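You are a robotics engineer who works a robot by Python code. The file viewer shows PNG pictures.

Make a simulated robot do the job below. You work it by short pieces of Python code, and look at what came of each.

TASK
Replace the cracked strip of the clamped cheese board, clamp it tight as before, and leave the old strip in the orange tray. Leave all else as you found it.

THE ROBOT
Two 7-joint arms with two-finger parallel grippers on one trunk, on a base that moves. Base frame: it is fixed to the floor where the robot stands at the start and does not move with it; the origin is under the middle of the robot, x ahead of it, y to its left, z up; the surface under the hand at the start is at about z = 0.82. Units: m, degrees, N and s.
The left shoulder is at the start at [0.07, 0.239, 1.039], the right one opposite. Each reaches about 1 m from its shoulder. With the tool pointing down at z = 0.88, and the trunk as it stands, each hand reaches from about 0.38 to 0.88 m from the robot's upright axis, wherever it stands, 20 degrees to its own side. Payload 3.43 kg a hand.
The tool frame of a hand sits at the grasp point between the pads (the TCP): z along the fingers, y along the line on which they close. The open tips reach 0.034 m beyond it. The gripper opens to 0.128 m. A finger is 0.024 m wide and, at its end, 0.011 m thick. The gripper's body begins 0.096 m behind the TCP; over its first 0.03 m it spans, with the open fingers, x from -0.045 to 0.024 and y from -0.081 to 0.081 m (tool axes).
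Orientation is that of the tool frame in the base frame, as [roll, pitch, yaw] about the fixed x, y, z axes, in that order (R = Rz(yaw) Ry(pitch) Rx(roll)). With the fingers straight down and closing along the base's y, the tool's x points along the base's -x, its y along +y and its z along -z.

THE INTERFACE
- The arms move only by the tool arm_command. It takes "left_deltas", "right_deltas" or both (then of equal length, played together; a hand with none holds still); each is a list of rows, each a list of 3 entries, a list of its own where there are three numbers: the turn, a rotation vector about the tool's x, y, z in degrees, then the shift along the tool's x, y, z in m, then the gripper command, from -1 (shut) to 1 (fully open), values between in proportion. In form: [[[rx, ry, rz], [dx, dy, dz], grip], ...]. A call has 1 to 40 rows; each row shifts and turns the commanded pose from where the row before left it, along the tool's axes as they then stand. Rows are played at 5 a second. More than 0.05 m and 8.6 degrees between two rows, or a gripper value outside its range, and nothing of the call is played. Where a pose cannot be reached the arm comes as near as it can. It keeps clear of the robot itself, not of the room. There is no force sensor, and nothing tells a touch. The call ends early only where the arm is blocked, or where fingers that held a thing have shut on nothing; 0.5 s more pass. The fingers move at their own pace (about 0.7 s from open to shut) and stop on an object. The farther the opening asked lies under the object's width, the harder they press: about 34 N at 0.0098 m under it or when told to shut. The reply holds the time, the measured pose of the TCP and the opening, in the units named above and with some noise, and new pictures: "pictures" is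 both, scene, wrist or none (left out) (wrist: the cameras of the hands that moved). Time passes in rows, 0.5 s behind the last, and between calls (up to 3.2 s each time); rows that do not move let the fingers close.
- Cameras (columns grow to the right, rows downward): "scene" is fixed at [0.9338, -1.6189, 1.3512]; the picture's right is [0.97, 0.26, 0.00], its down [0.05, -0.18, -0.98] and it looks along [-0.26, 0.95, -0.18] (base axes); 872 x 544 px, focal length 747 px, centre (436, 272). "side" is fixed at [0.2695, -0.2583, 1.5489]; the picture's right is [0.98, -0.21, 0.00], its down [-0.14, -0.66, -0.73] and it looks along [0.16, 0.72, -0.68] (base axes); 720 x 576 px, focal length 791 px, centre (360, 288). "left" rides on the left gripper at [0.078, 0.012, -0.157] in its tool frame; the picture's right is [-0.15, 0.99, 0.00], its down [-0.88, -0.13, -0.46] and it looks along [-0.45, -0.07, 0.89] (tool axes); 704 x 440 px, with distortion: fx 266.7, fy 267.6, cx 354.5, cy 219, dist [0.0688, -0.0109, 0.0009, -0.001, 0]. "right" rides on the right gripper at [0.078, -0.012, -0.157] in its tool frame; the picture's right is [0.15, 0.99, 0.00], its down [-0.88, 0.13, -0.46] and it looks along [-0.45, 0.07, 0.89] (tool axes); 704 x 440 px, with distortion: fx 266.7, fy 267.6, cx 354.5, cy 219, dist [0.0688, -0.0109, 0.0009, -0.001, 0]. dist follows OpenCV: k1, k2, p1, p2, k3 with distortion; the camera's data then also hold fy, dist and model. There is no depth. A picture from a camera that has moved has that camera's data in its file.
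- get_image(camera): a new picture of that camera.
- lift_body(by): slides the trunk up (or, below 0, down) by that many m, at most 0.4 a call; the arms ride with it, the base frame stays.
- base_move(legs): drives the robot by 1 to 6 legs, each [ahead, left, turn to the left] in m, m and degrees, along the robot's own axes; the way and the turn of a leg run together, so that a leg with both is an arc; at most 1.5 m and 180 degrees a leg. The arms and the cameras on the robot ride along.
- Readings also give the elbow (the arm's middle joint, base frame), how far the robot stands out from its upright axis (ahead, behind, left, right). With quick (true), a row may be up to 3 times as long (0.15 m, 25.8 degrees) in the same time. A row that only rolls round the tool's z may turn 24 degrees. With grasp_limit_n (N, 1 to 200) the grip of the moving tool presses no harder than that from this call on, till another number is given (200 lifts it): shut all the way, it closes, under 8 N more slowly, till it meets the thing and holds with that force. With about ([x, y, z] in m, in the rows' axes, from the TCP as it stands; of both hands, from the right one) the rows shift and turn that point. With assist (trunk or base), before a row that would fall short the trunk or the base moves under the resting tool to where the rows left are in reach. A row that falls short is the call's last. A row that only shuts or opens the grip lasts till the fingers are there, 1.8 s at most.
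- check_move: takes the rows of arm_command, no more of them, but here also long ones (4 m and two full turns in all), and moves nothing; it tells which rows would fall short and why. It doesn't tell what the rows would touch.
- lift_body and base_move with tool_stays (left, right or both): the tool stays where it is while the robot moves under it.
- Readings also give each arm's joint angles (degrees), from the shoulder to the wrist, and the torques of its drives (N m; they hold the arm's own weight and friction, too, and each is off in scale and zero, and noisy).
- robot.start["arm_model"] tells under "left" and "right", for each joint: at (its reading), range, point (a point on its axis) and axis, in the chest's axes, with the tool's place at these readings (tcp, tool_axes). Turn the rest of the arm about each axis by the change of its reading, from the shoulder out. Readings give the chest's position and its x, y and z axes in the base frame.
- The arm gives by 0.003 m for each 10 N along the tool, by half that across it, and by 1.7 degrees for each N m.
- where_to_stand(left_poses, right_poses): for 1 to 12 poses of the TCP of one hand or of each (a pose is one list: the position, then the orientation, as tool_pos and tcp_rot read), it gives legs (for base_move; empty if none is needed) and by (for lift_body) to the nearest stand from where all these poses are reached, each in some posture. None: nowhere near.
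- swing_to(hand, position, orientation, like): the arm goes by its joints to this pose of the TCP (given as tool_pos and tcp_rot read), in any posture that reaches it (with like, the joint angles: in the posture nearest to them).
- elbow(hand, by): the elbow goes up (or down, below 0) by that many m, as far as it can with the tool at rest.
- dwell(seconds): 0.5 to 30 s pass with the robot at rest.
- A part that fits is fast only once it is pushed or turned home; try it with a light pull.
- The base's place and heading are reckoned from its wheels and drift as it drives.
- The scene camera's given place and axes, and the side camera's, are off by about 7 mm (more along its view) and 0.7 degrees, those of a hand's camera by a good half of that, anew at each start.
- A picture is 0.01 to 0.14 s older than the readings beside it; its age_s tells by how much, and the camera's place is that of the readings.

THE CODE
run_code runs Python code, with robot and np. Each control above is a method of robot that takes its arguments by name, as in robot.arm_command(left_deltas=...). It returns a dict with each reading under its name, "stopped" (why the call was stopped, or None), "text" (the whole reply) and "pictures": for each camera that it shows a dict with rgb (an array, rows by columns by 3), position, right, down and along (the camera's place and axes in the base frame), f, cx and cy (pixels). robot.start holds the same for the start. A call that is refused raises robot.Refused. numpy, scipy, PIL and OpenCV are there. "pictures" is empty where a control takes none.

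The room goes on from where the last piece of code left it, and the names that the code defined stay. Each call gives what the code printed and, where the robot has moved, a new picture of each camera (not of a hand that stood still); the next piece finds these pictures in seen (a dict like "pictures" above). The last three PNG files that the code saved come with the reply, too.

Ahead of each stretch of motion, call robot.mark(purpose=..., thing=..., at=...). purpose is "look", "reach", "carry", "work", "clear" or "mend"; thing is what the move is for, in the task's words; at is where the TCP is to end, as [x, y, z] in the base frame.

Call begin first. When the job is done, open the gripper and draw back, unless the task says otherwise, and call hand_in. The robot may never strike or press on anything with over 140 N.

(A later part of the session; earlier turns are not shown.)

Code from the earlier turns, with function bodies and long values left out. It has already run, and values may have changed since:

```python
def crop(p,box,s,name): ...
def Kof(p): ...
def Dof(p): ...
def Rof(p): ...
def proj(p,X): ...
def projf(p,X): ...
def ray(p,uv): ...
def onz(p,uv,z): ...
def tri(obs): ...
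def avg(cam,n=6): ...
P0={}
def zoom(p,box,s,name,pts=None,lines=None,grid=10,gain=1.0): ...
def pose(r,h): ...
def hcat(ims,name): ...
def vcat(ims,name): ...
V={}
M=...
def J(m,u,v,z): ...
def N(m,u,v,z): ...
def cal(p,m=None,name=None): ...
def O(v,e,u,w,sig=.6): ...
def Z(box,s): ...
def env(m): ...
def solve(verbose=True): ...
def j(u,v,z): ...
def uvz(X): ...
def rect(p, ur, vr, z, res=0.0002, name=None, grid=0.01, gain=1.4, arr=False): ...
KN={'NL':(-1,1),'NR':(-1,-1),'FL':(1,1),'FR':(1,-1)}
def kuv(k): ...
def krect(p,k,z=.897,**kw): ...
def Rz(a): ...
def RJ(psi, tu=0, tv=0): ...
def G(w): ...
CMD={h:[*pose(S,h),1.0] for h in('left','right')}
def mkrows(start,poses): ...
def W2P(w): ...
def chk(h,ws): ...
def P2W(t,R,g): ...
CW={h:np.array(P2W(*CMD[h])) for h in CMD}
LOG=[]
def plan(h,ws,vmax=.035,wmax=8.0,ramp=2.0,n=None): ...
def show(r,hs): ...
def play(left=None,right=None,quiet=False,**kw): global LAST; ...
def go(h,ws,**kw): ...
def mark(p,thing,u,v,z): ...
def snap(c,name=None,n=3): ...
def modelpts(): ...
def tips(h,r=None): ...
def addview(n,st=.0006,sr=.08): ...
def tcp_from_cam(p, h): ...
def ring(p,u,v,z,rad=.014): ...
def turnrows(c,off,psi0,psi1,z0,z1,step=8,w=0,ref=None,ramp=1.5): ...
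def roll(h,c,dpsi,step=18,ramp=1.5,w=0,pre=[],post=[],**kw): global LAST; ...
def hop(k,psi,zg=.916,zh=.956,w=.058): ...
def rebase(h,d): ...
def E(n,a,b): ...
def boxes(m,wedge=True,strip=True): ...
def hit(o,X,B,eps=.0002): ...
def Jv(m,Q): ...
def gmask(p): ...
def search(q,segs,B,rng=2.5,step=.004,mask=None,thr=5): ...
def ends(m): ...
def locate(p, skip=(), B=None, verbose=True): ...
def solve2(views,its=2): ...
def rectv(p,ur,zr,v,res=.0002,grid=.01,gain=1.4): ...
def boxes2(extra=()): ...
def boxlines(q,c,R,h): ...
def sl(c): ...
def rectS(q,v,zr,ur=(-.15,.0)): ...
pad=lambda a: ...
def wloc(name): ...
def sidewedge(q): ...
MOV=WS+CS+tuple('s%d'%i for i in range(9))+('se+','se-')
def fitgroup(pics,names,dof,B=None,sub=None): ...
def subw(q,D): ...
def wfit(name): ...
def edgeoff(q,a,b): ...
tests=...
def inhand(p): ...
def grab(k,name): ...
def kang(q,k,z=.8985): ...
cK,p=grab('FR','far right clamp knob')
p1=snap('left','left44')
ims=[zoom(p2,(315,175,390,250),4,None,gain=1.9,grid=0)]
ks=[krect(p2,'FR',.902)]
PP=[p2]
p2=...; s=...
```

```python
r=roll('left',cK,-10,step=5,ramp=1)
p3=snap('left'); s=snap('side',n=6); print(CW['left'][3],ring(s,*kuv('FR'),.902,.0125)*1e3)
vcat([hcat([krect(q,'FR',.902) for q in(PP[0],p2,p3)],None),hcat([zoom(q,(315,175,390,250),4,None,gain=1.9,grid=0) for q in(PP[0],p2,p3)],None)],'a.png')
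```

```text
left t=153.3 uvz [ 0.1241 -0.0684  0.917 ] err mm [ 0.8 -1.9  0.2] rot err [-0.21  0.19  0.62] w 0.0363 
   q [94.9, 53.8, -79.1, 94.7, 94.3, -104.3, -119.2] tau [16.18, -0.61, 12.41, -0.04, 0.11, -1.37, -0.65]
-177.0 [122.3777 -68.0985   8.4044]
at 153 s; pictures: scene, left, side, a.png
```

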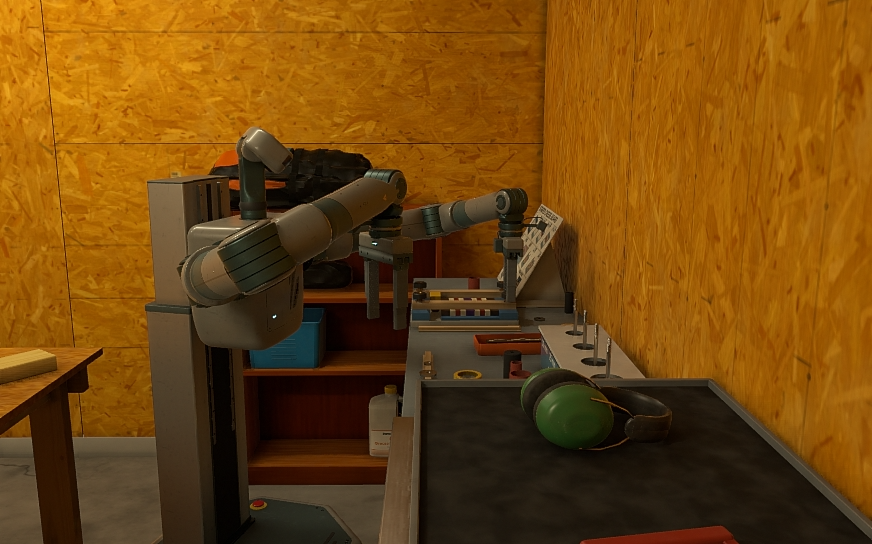

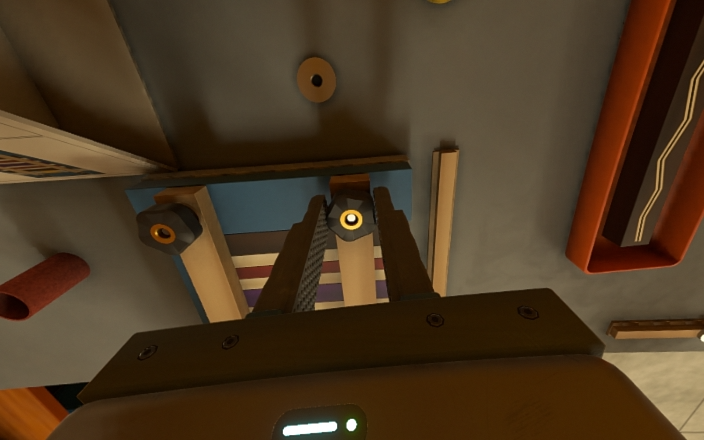

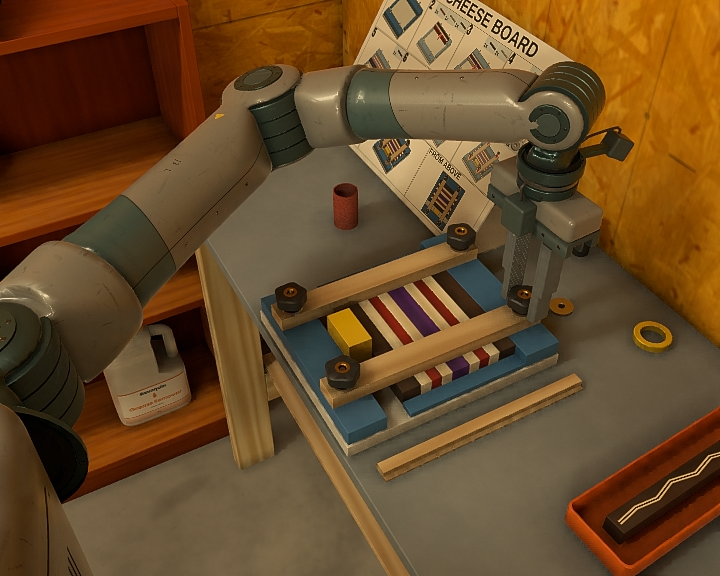

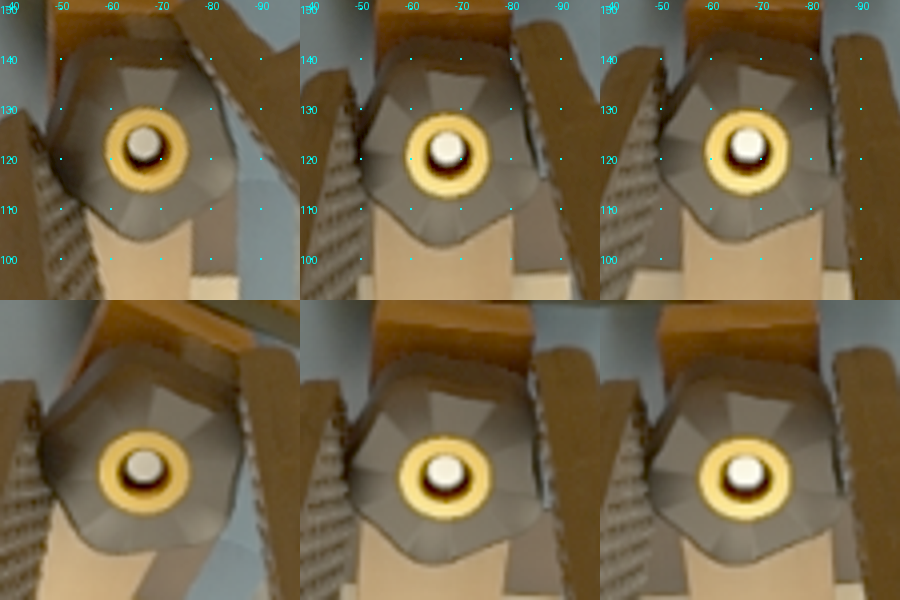

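```python
u,v=kuv('FL'); A=hop('FL',72,zg=.9168); print(len(A))
t=robot.check_move(left_deltas=mkrows(CMD['left'],[W2P(w) for w in A]+[W2P((u,v,.9168,x,0)) for x in(-10,-90,-160)]))['text']; print(t)
assert 'every row' in t
mark('reach','far left clamp knob',u,v,.9168); r=play(left=A)
p=snap('left'); a,b=uvz(tcp_from_cam(p,'left')[0]),ring(p,u,v,.9026); print(a,b)
assert np.linalg.norm(a[:2]-b[:2])<.003 and .035<r['left_gripper_width']<.04
cK=CW['left'][:2]+(b[:2]-a[:2])*.5
mark('work','far left clamp knob',u,v,.916)
r=roll('left',cK,-212,ramp=5)
p2=snap('left','left46'); s=snap('side',n=6)
vcat([hcat([krect(q,'FL',.902) for q in(cal(V['left2']),p,p2)],None),hcat([zoom(q,(315,175,390,250),4,None,gain=1.9,grid=0) for q in(V['left2'],p,p2)],None)],'a.png')
for k in KN: print(k,ring(cal(P0['side']),*kuv(k),.902,.0125)*1e3,ring(s,*kuv(k),.902,.0125)*1e3)
print(np.round([edgeoff(s,*t) for t in tests.values()],2))
zoom(s,(250,205,570,470),4,'b.png',gain=1.3,grid=0)
```

```text
35
every row is in reach
left t=161.6 uvz [0.1212 0.0687 0.9178] err mm [-0.7  0.9  1. ] rot err [ 0.06  0.19 -0.18] w 0.0377 
   q [103.5, 66.3, -90.6, 92.0, 95.8, -101.6, 113.3] tau [13.09, -3.82, 12.42, -0.51, -0.28, 1.08, -0.01]
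[0.1229 0.0701 0.9183] [0.1228 0.0703 0.0083]
left t=165.4 uvz [0.1205 0.0682 0.9161] err mm [-1.3  0.2 -0.7] rot err [-0.28  0.02 -0.08] w 0.0377 
   q [100.3, 66.5, -86.2, 92.4, 94.8, -102.8, -98.2] tau [14.36, -3.67, 13.38, -0.59, -0.62, 0.52, -0.15]
NL [-121.827    68.222     8.4733] [-121.8816   68.169     8.4434]
NR [-121.9255  -68.0606    8.3342] [-121.8995  -68.0652    8.3323]
FL [122.3817  68.3923   8.6919] [122.4243  68.3132   8.6909]
FR [122.3476 -67.8048   8.5468] [122.3011 -67.9151   8.558 ]
[ 0.12 -0.22  0.2    nan  0.18  0.6   0.52  0.17  0.82  0.27  0.71 -0.05]
at 165 s; pictures: scene, left, side, a.png, b.png
```

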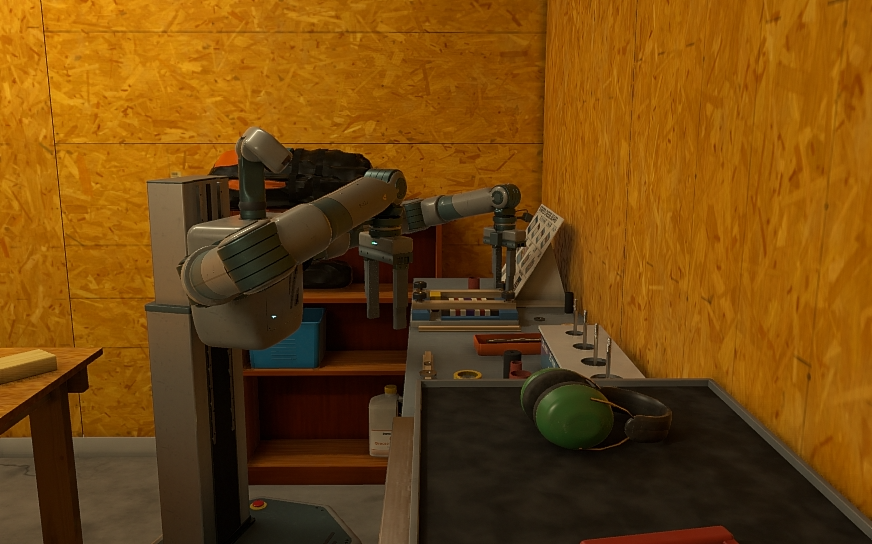

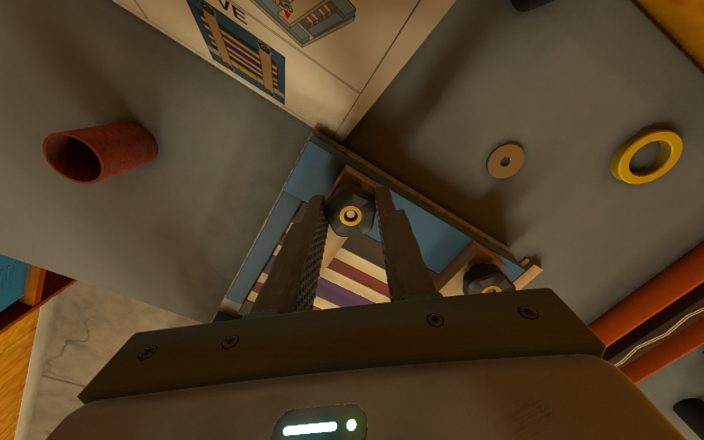

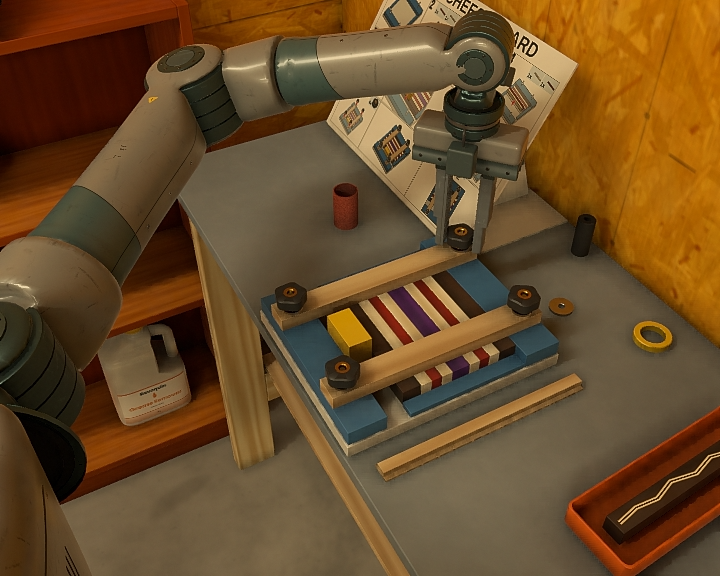

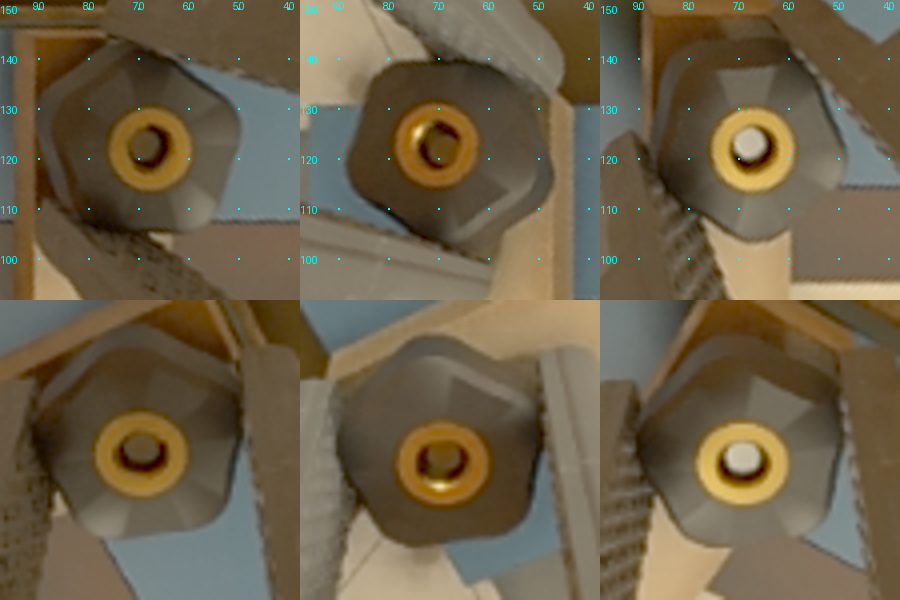

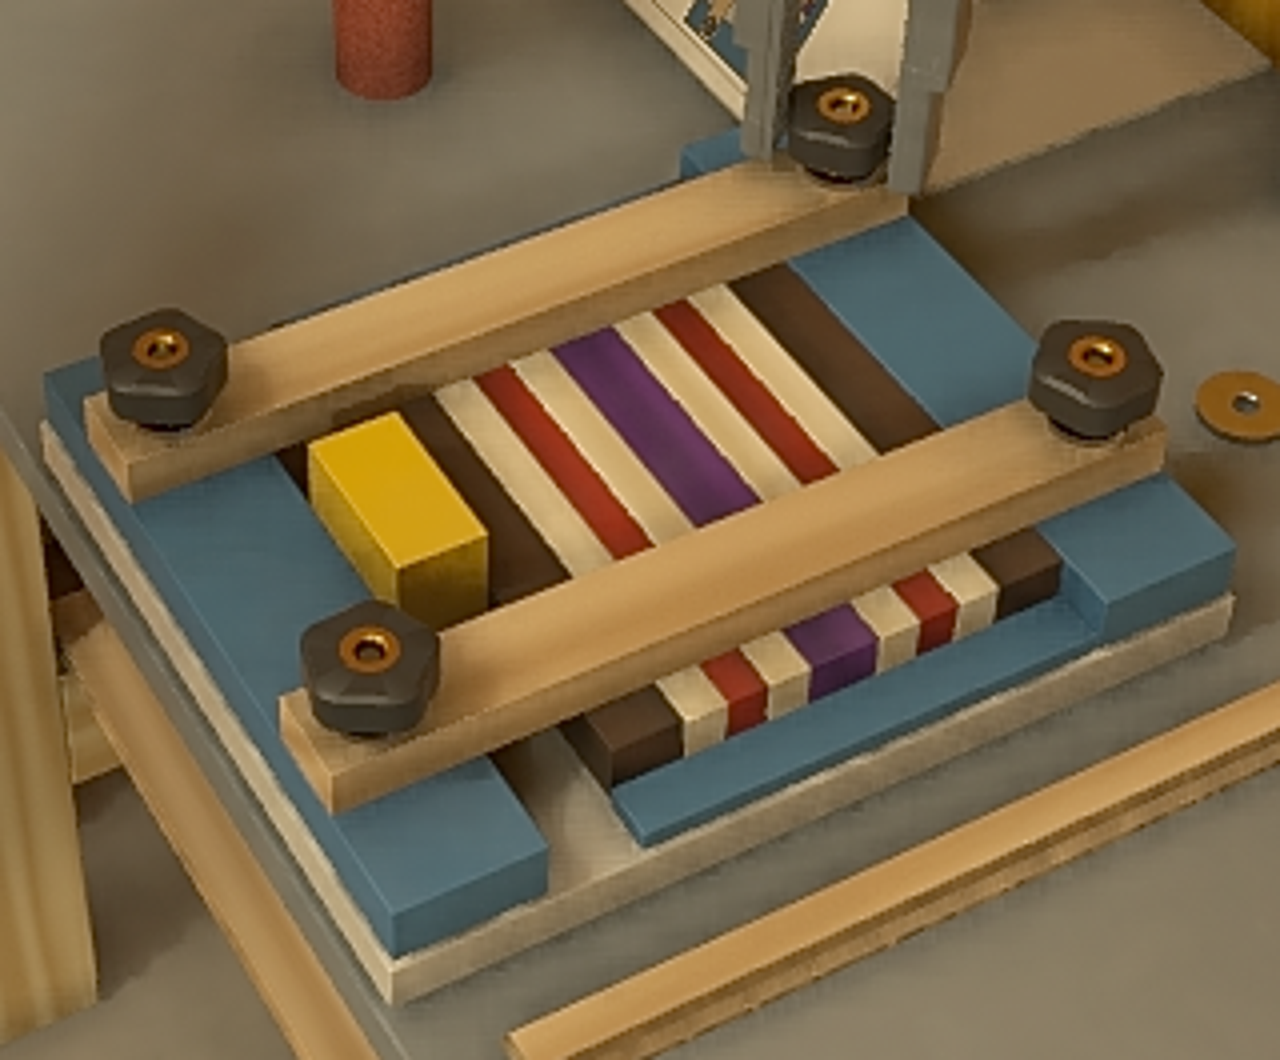

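```python
r=roll('left',cK,-11,step=5,ramp=1)
p3=snap('left','left47')
vcat([hcat([krect(q,'FL',.902) for q in(p2,p3)],None),hcat([zoom(q,(315,175,390,250),4,None,gain=1.9,grid=0) for q in(p2,p3)],None)],'a.png')
```

```text
left t=166.6 uvz [0.1206 0.0683 0.9162] err mm [-1.3  0.3 -0.6] rot err [0.04 0.14 0.32] w 0.0377 
   q [102.0, 66.5, -88.5, 92.3, 95.4, -102.3, -108.9] tau [14.92, -3.63, 12.9, 0.1, -0.47, 0.95, -0.4]
at 167 s; pictures: scene, left, side, a.png
```

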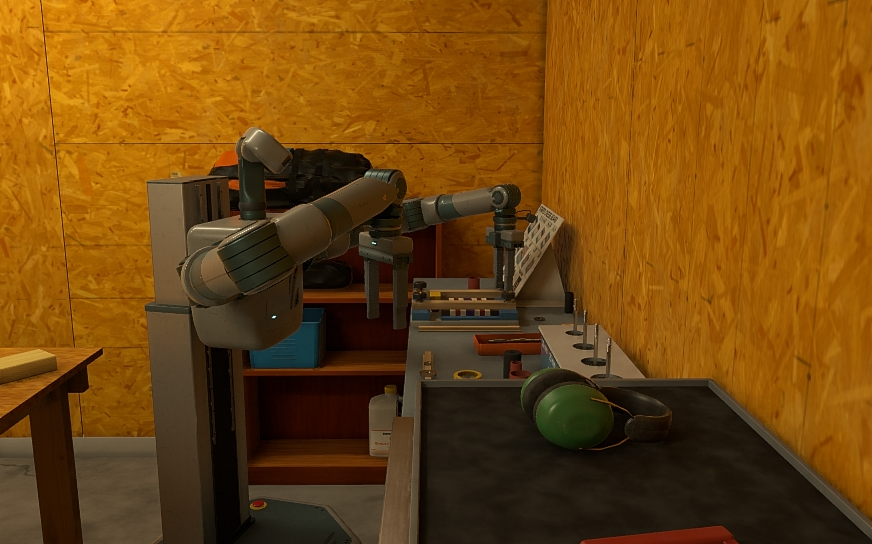

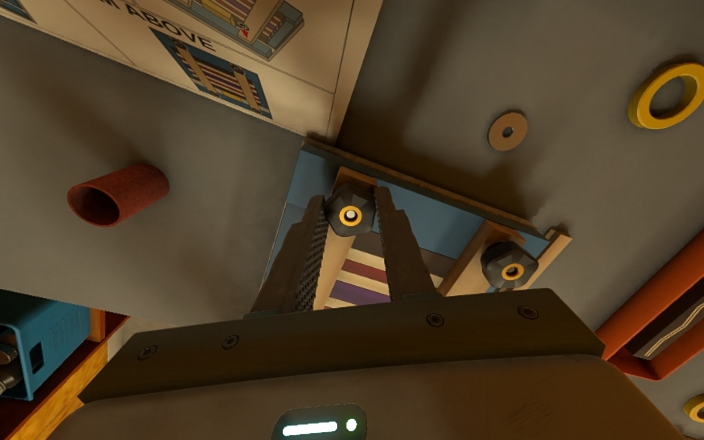

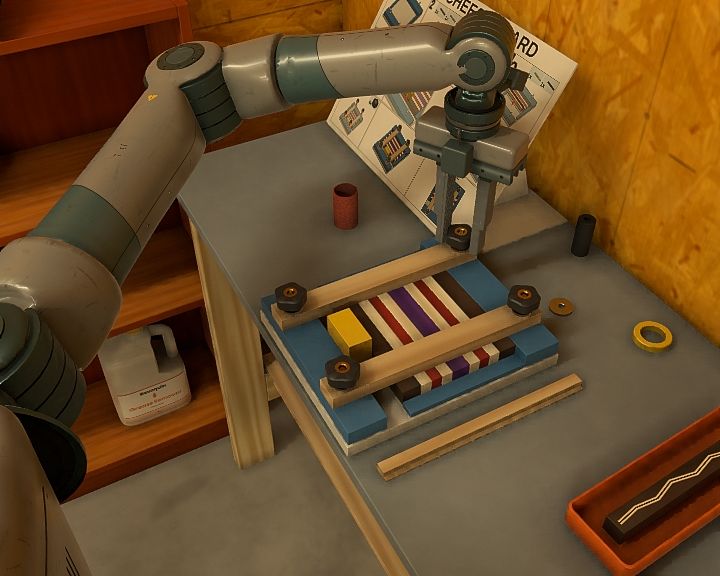

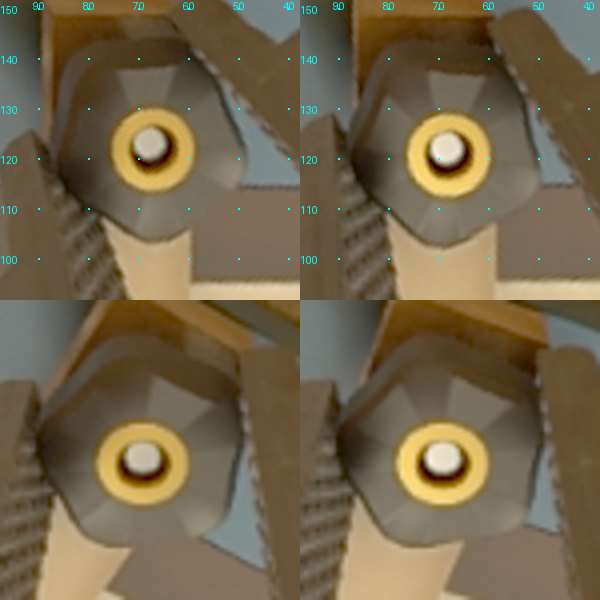

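```python
mark('clear','far left clamp knob',0,.16,1.0)
w0=CW['left'].copy(); o=w0.copy(); o[4]=.058; CW['left'][4]=.058
a=plan('left',[(w0[0],w0[1],.946,-140,.058),(.07,.11,.99,-112,.10),(0,.16,1.0,-90,.128)],vmax=.028); CW['left']=w0
A=np.vstack([o,a]); t=robot.check_move(left_deltas=mkrows(CMD['left'],[W2P(w) for w in A]))['text']; print(t); assert 'every row' in t
r=play(left=A)
s=snap('side',n=6); sc=snap('scene',n=6); p=locate(snap('left','left48'),skip=MOV)
for k in KN: print(k,ring(cal(P0['side']),*kuv(k),.902,.0125)*1e3,ring(s,*kuv(k),.902,.0125)*1e3)
print(np.round([edgeoff(s,*t) for t in tests.values()],2))
hcat([zoom(q,(250,160,600,520),2,None,gain=1.3,grid=0) for q in(P0['side'],s)],'a.png')
vcat([zoom(q,(400,260,650,390),5,None,gain=1.4,grid=0) for q in(P0['scene'],sc)],'b.png')
rect(p,(-.15,.15),(-.13,.14),M['zf'],.0003,'c.png',gain=1.5,grid=.02)
```

```text
every row is in reach
left t=169.8 uvz [0.002  0.1606 1.0009] err mm [2.  0.6 0.9] rot err [-0.2   0.1  -0.08] w 0.1259 
   q [124.7, 81.9, -96.8, 104.4, 102.4, -115.2, -49.8] tau [9.12, -8.53, 10.18, -0.27, 0.03, -0.04, 0.06]
locate n 145 med 0.09200000000000001 [ 0.44  0.06  0.26 -0.04 -0.03 -0.05]
NL [-121.827    68.222     8.4733] [-121.9113   68.2096    8.464 ]
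NR [-121.9255  -68.0606    8.3342] [-121.9438  -68.0835    8.304 ]
FL [122.3817  68.3923   8.6919] [122.2663  68.2458   8.7154]
FR [122.3476 -67.8048   8.5468] [122.2478 -67.915    8.5645]
[ 0.11 -0.22  0.21   nan  0.18  0.6   0.53  0.17  0.82  0.27  0.71 -0.04]
at 170 s; pictures: scene, left, side, a.png, b.png, c.png
```

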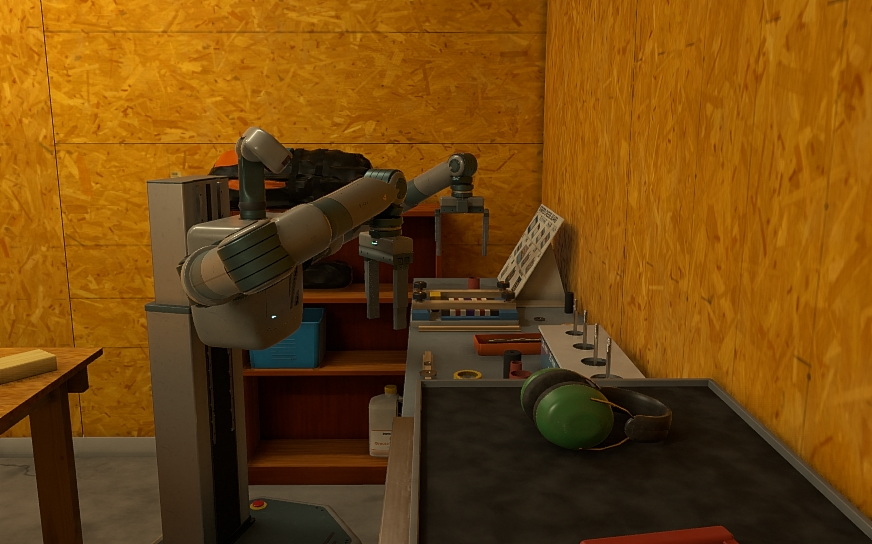

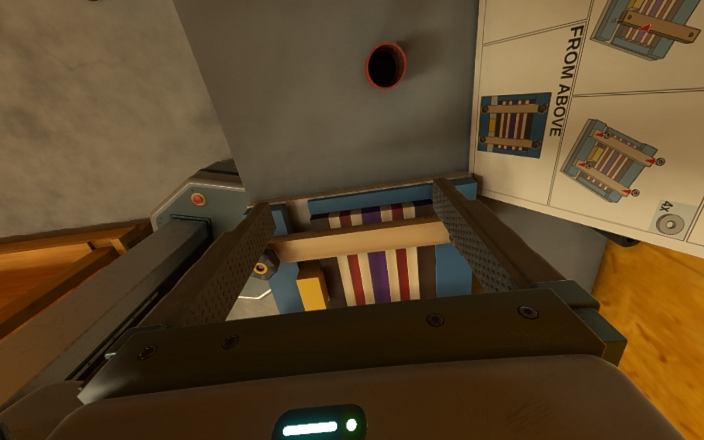

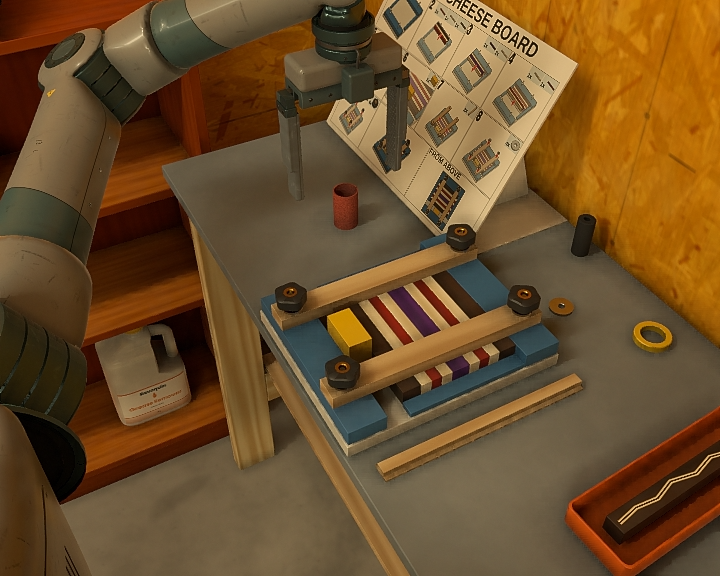

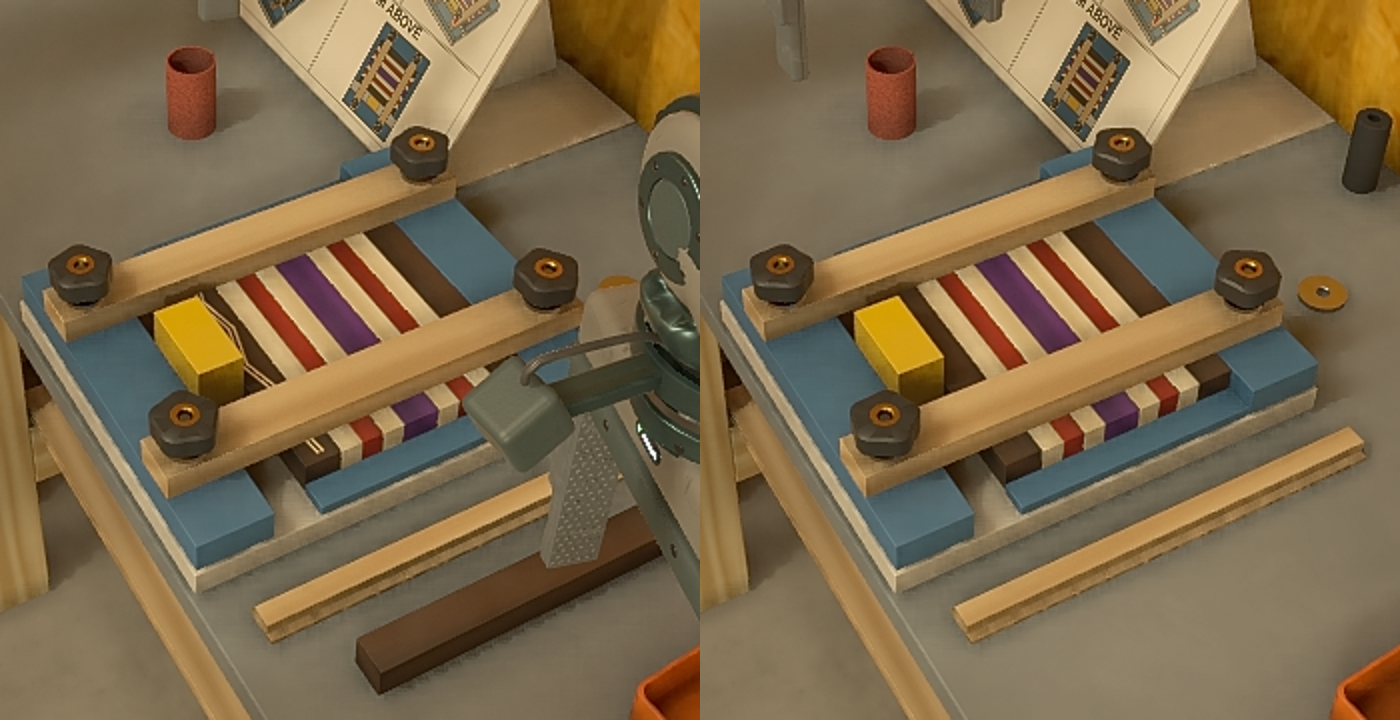

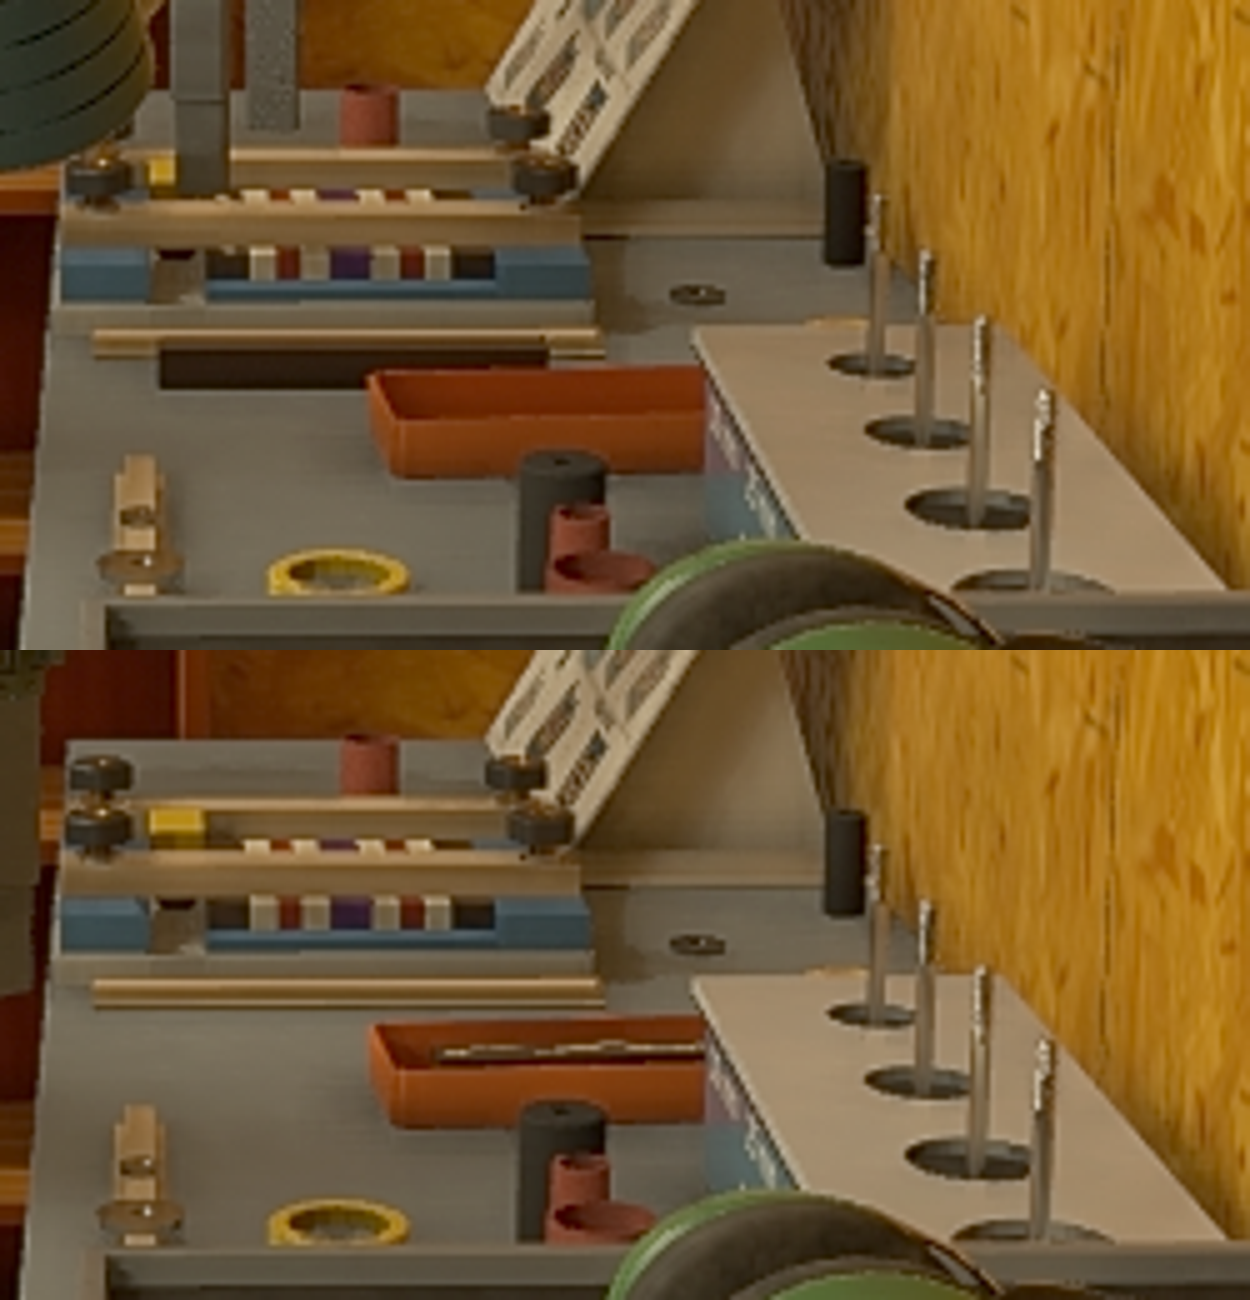

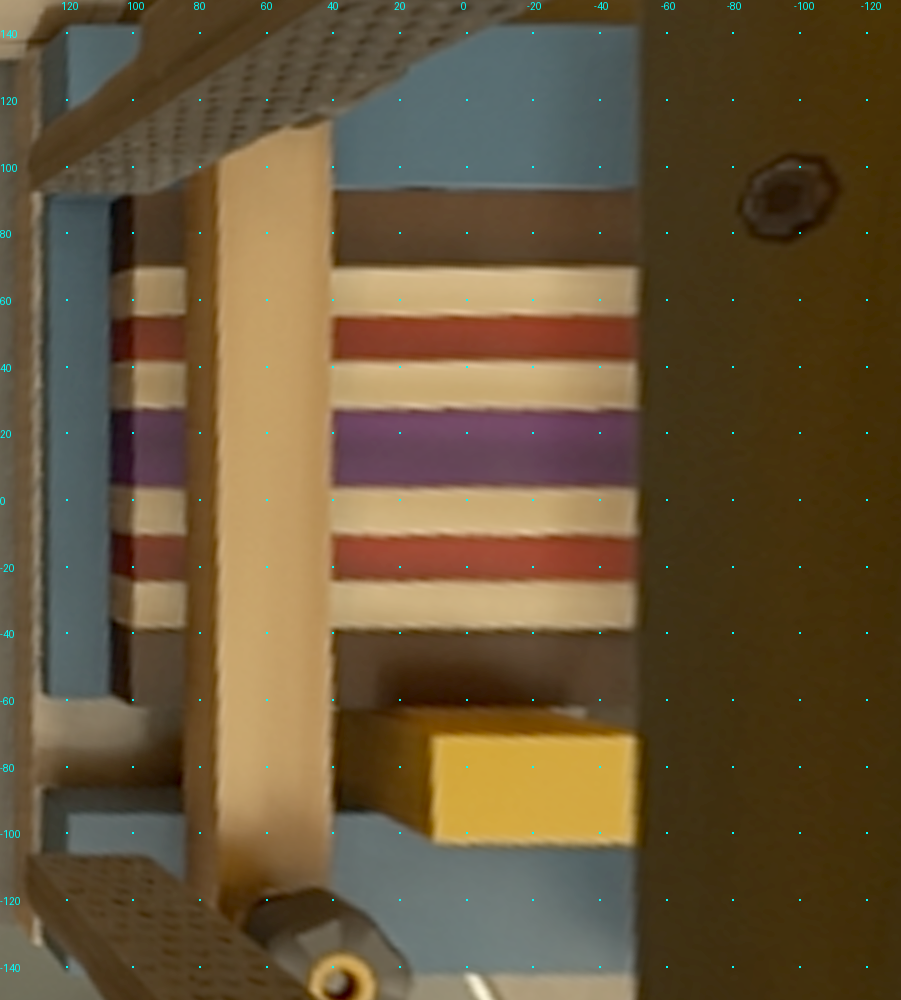

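Request:
hand_in()

```text
Handed in.
```

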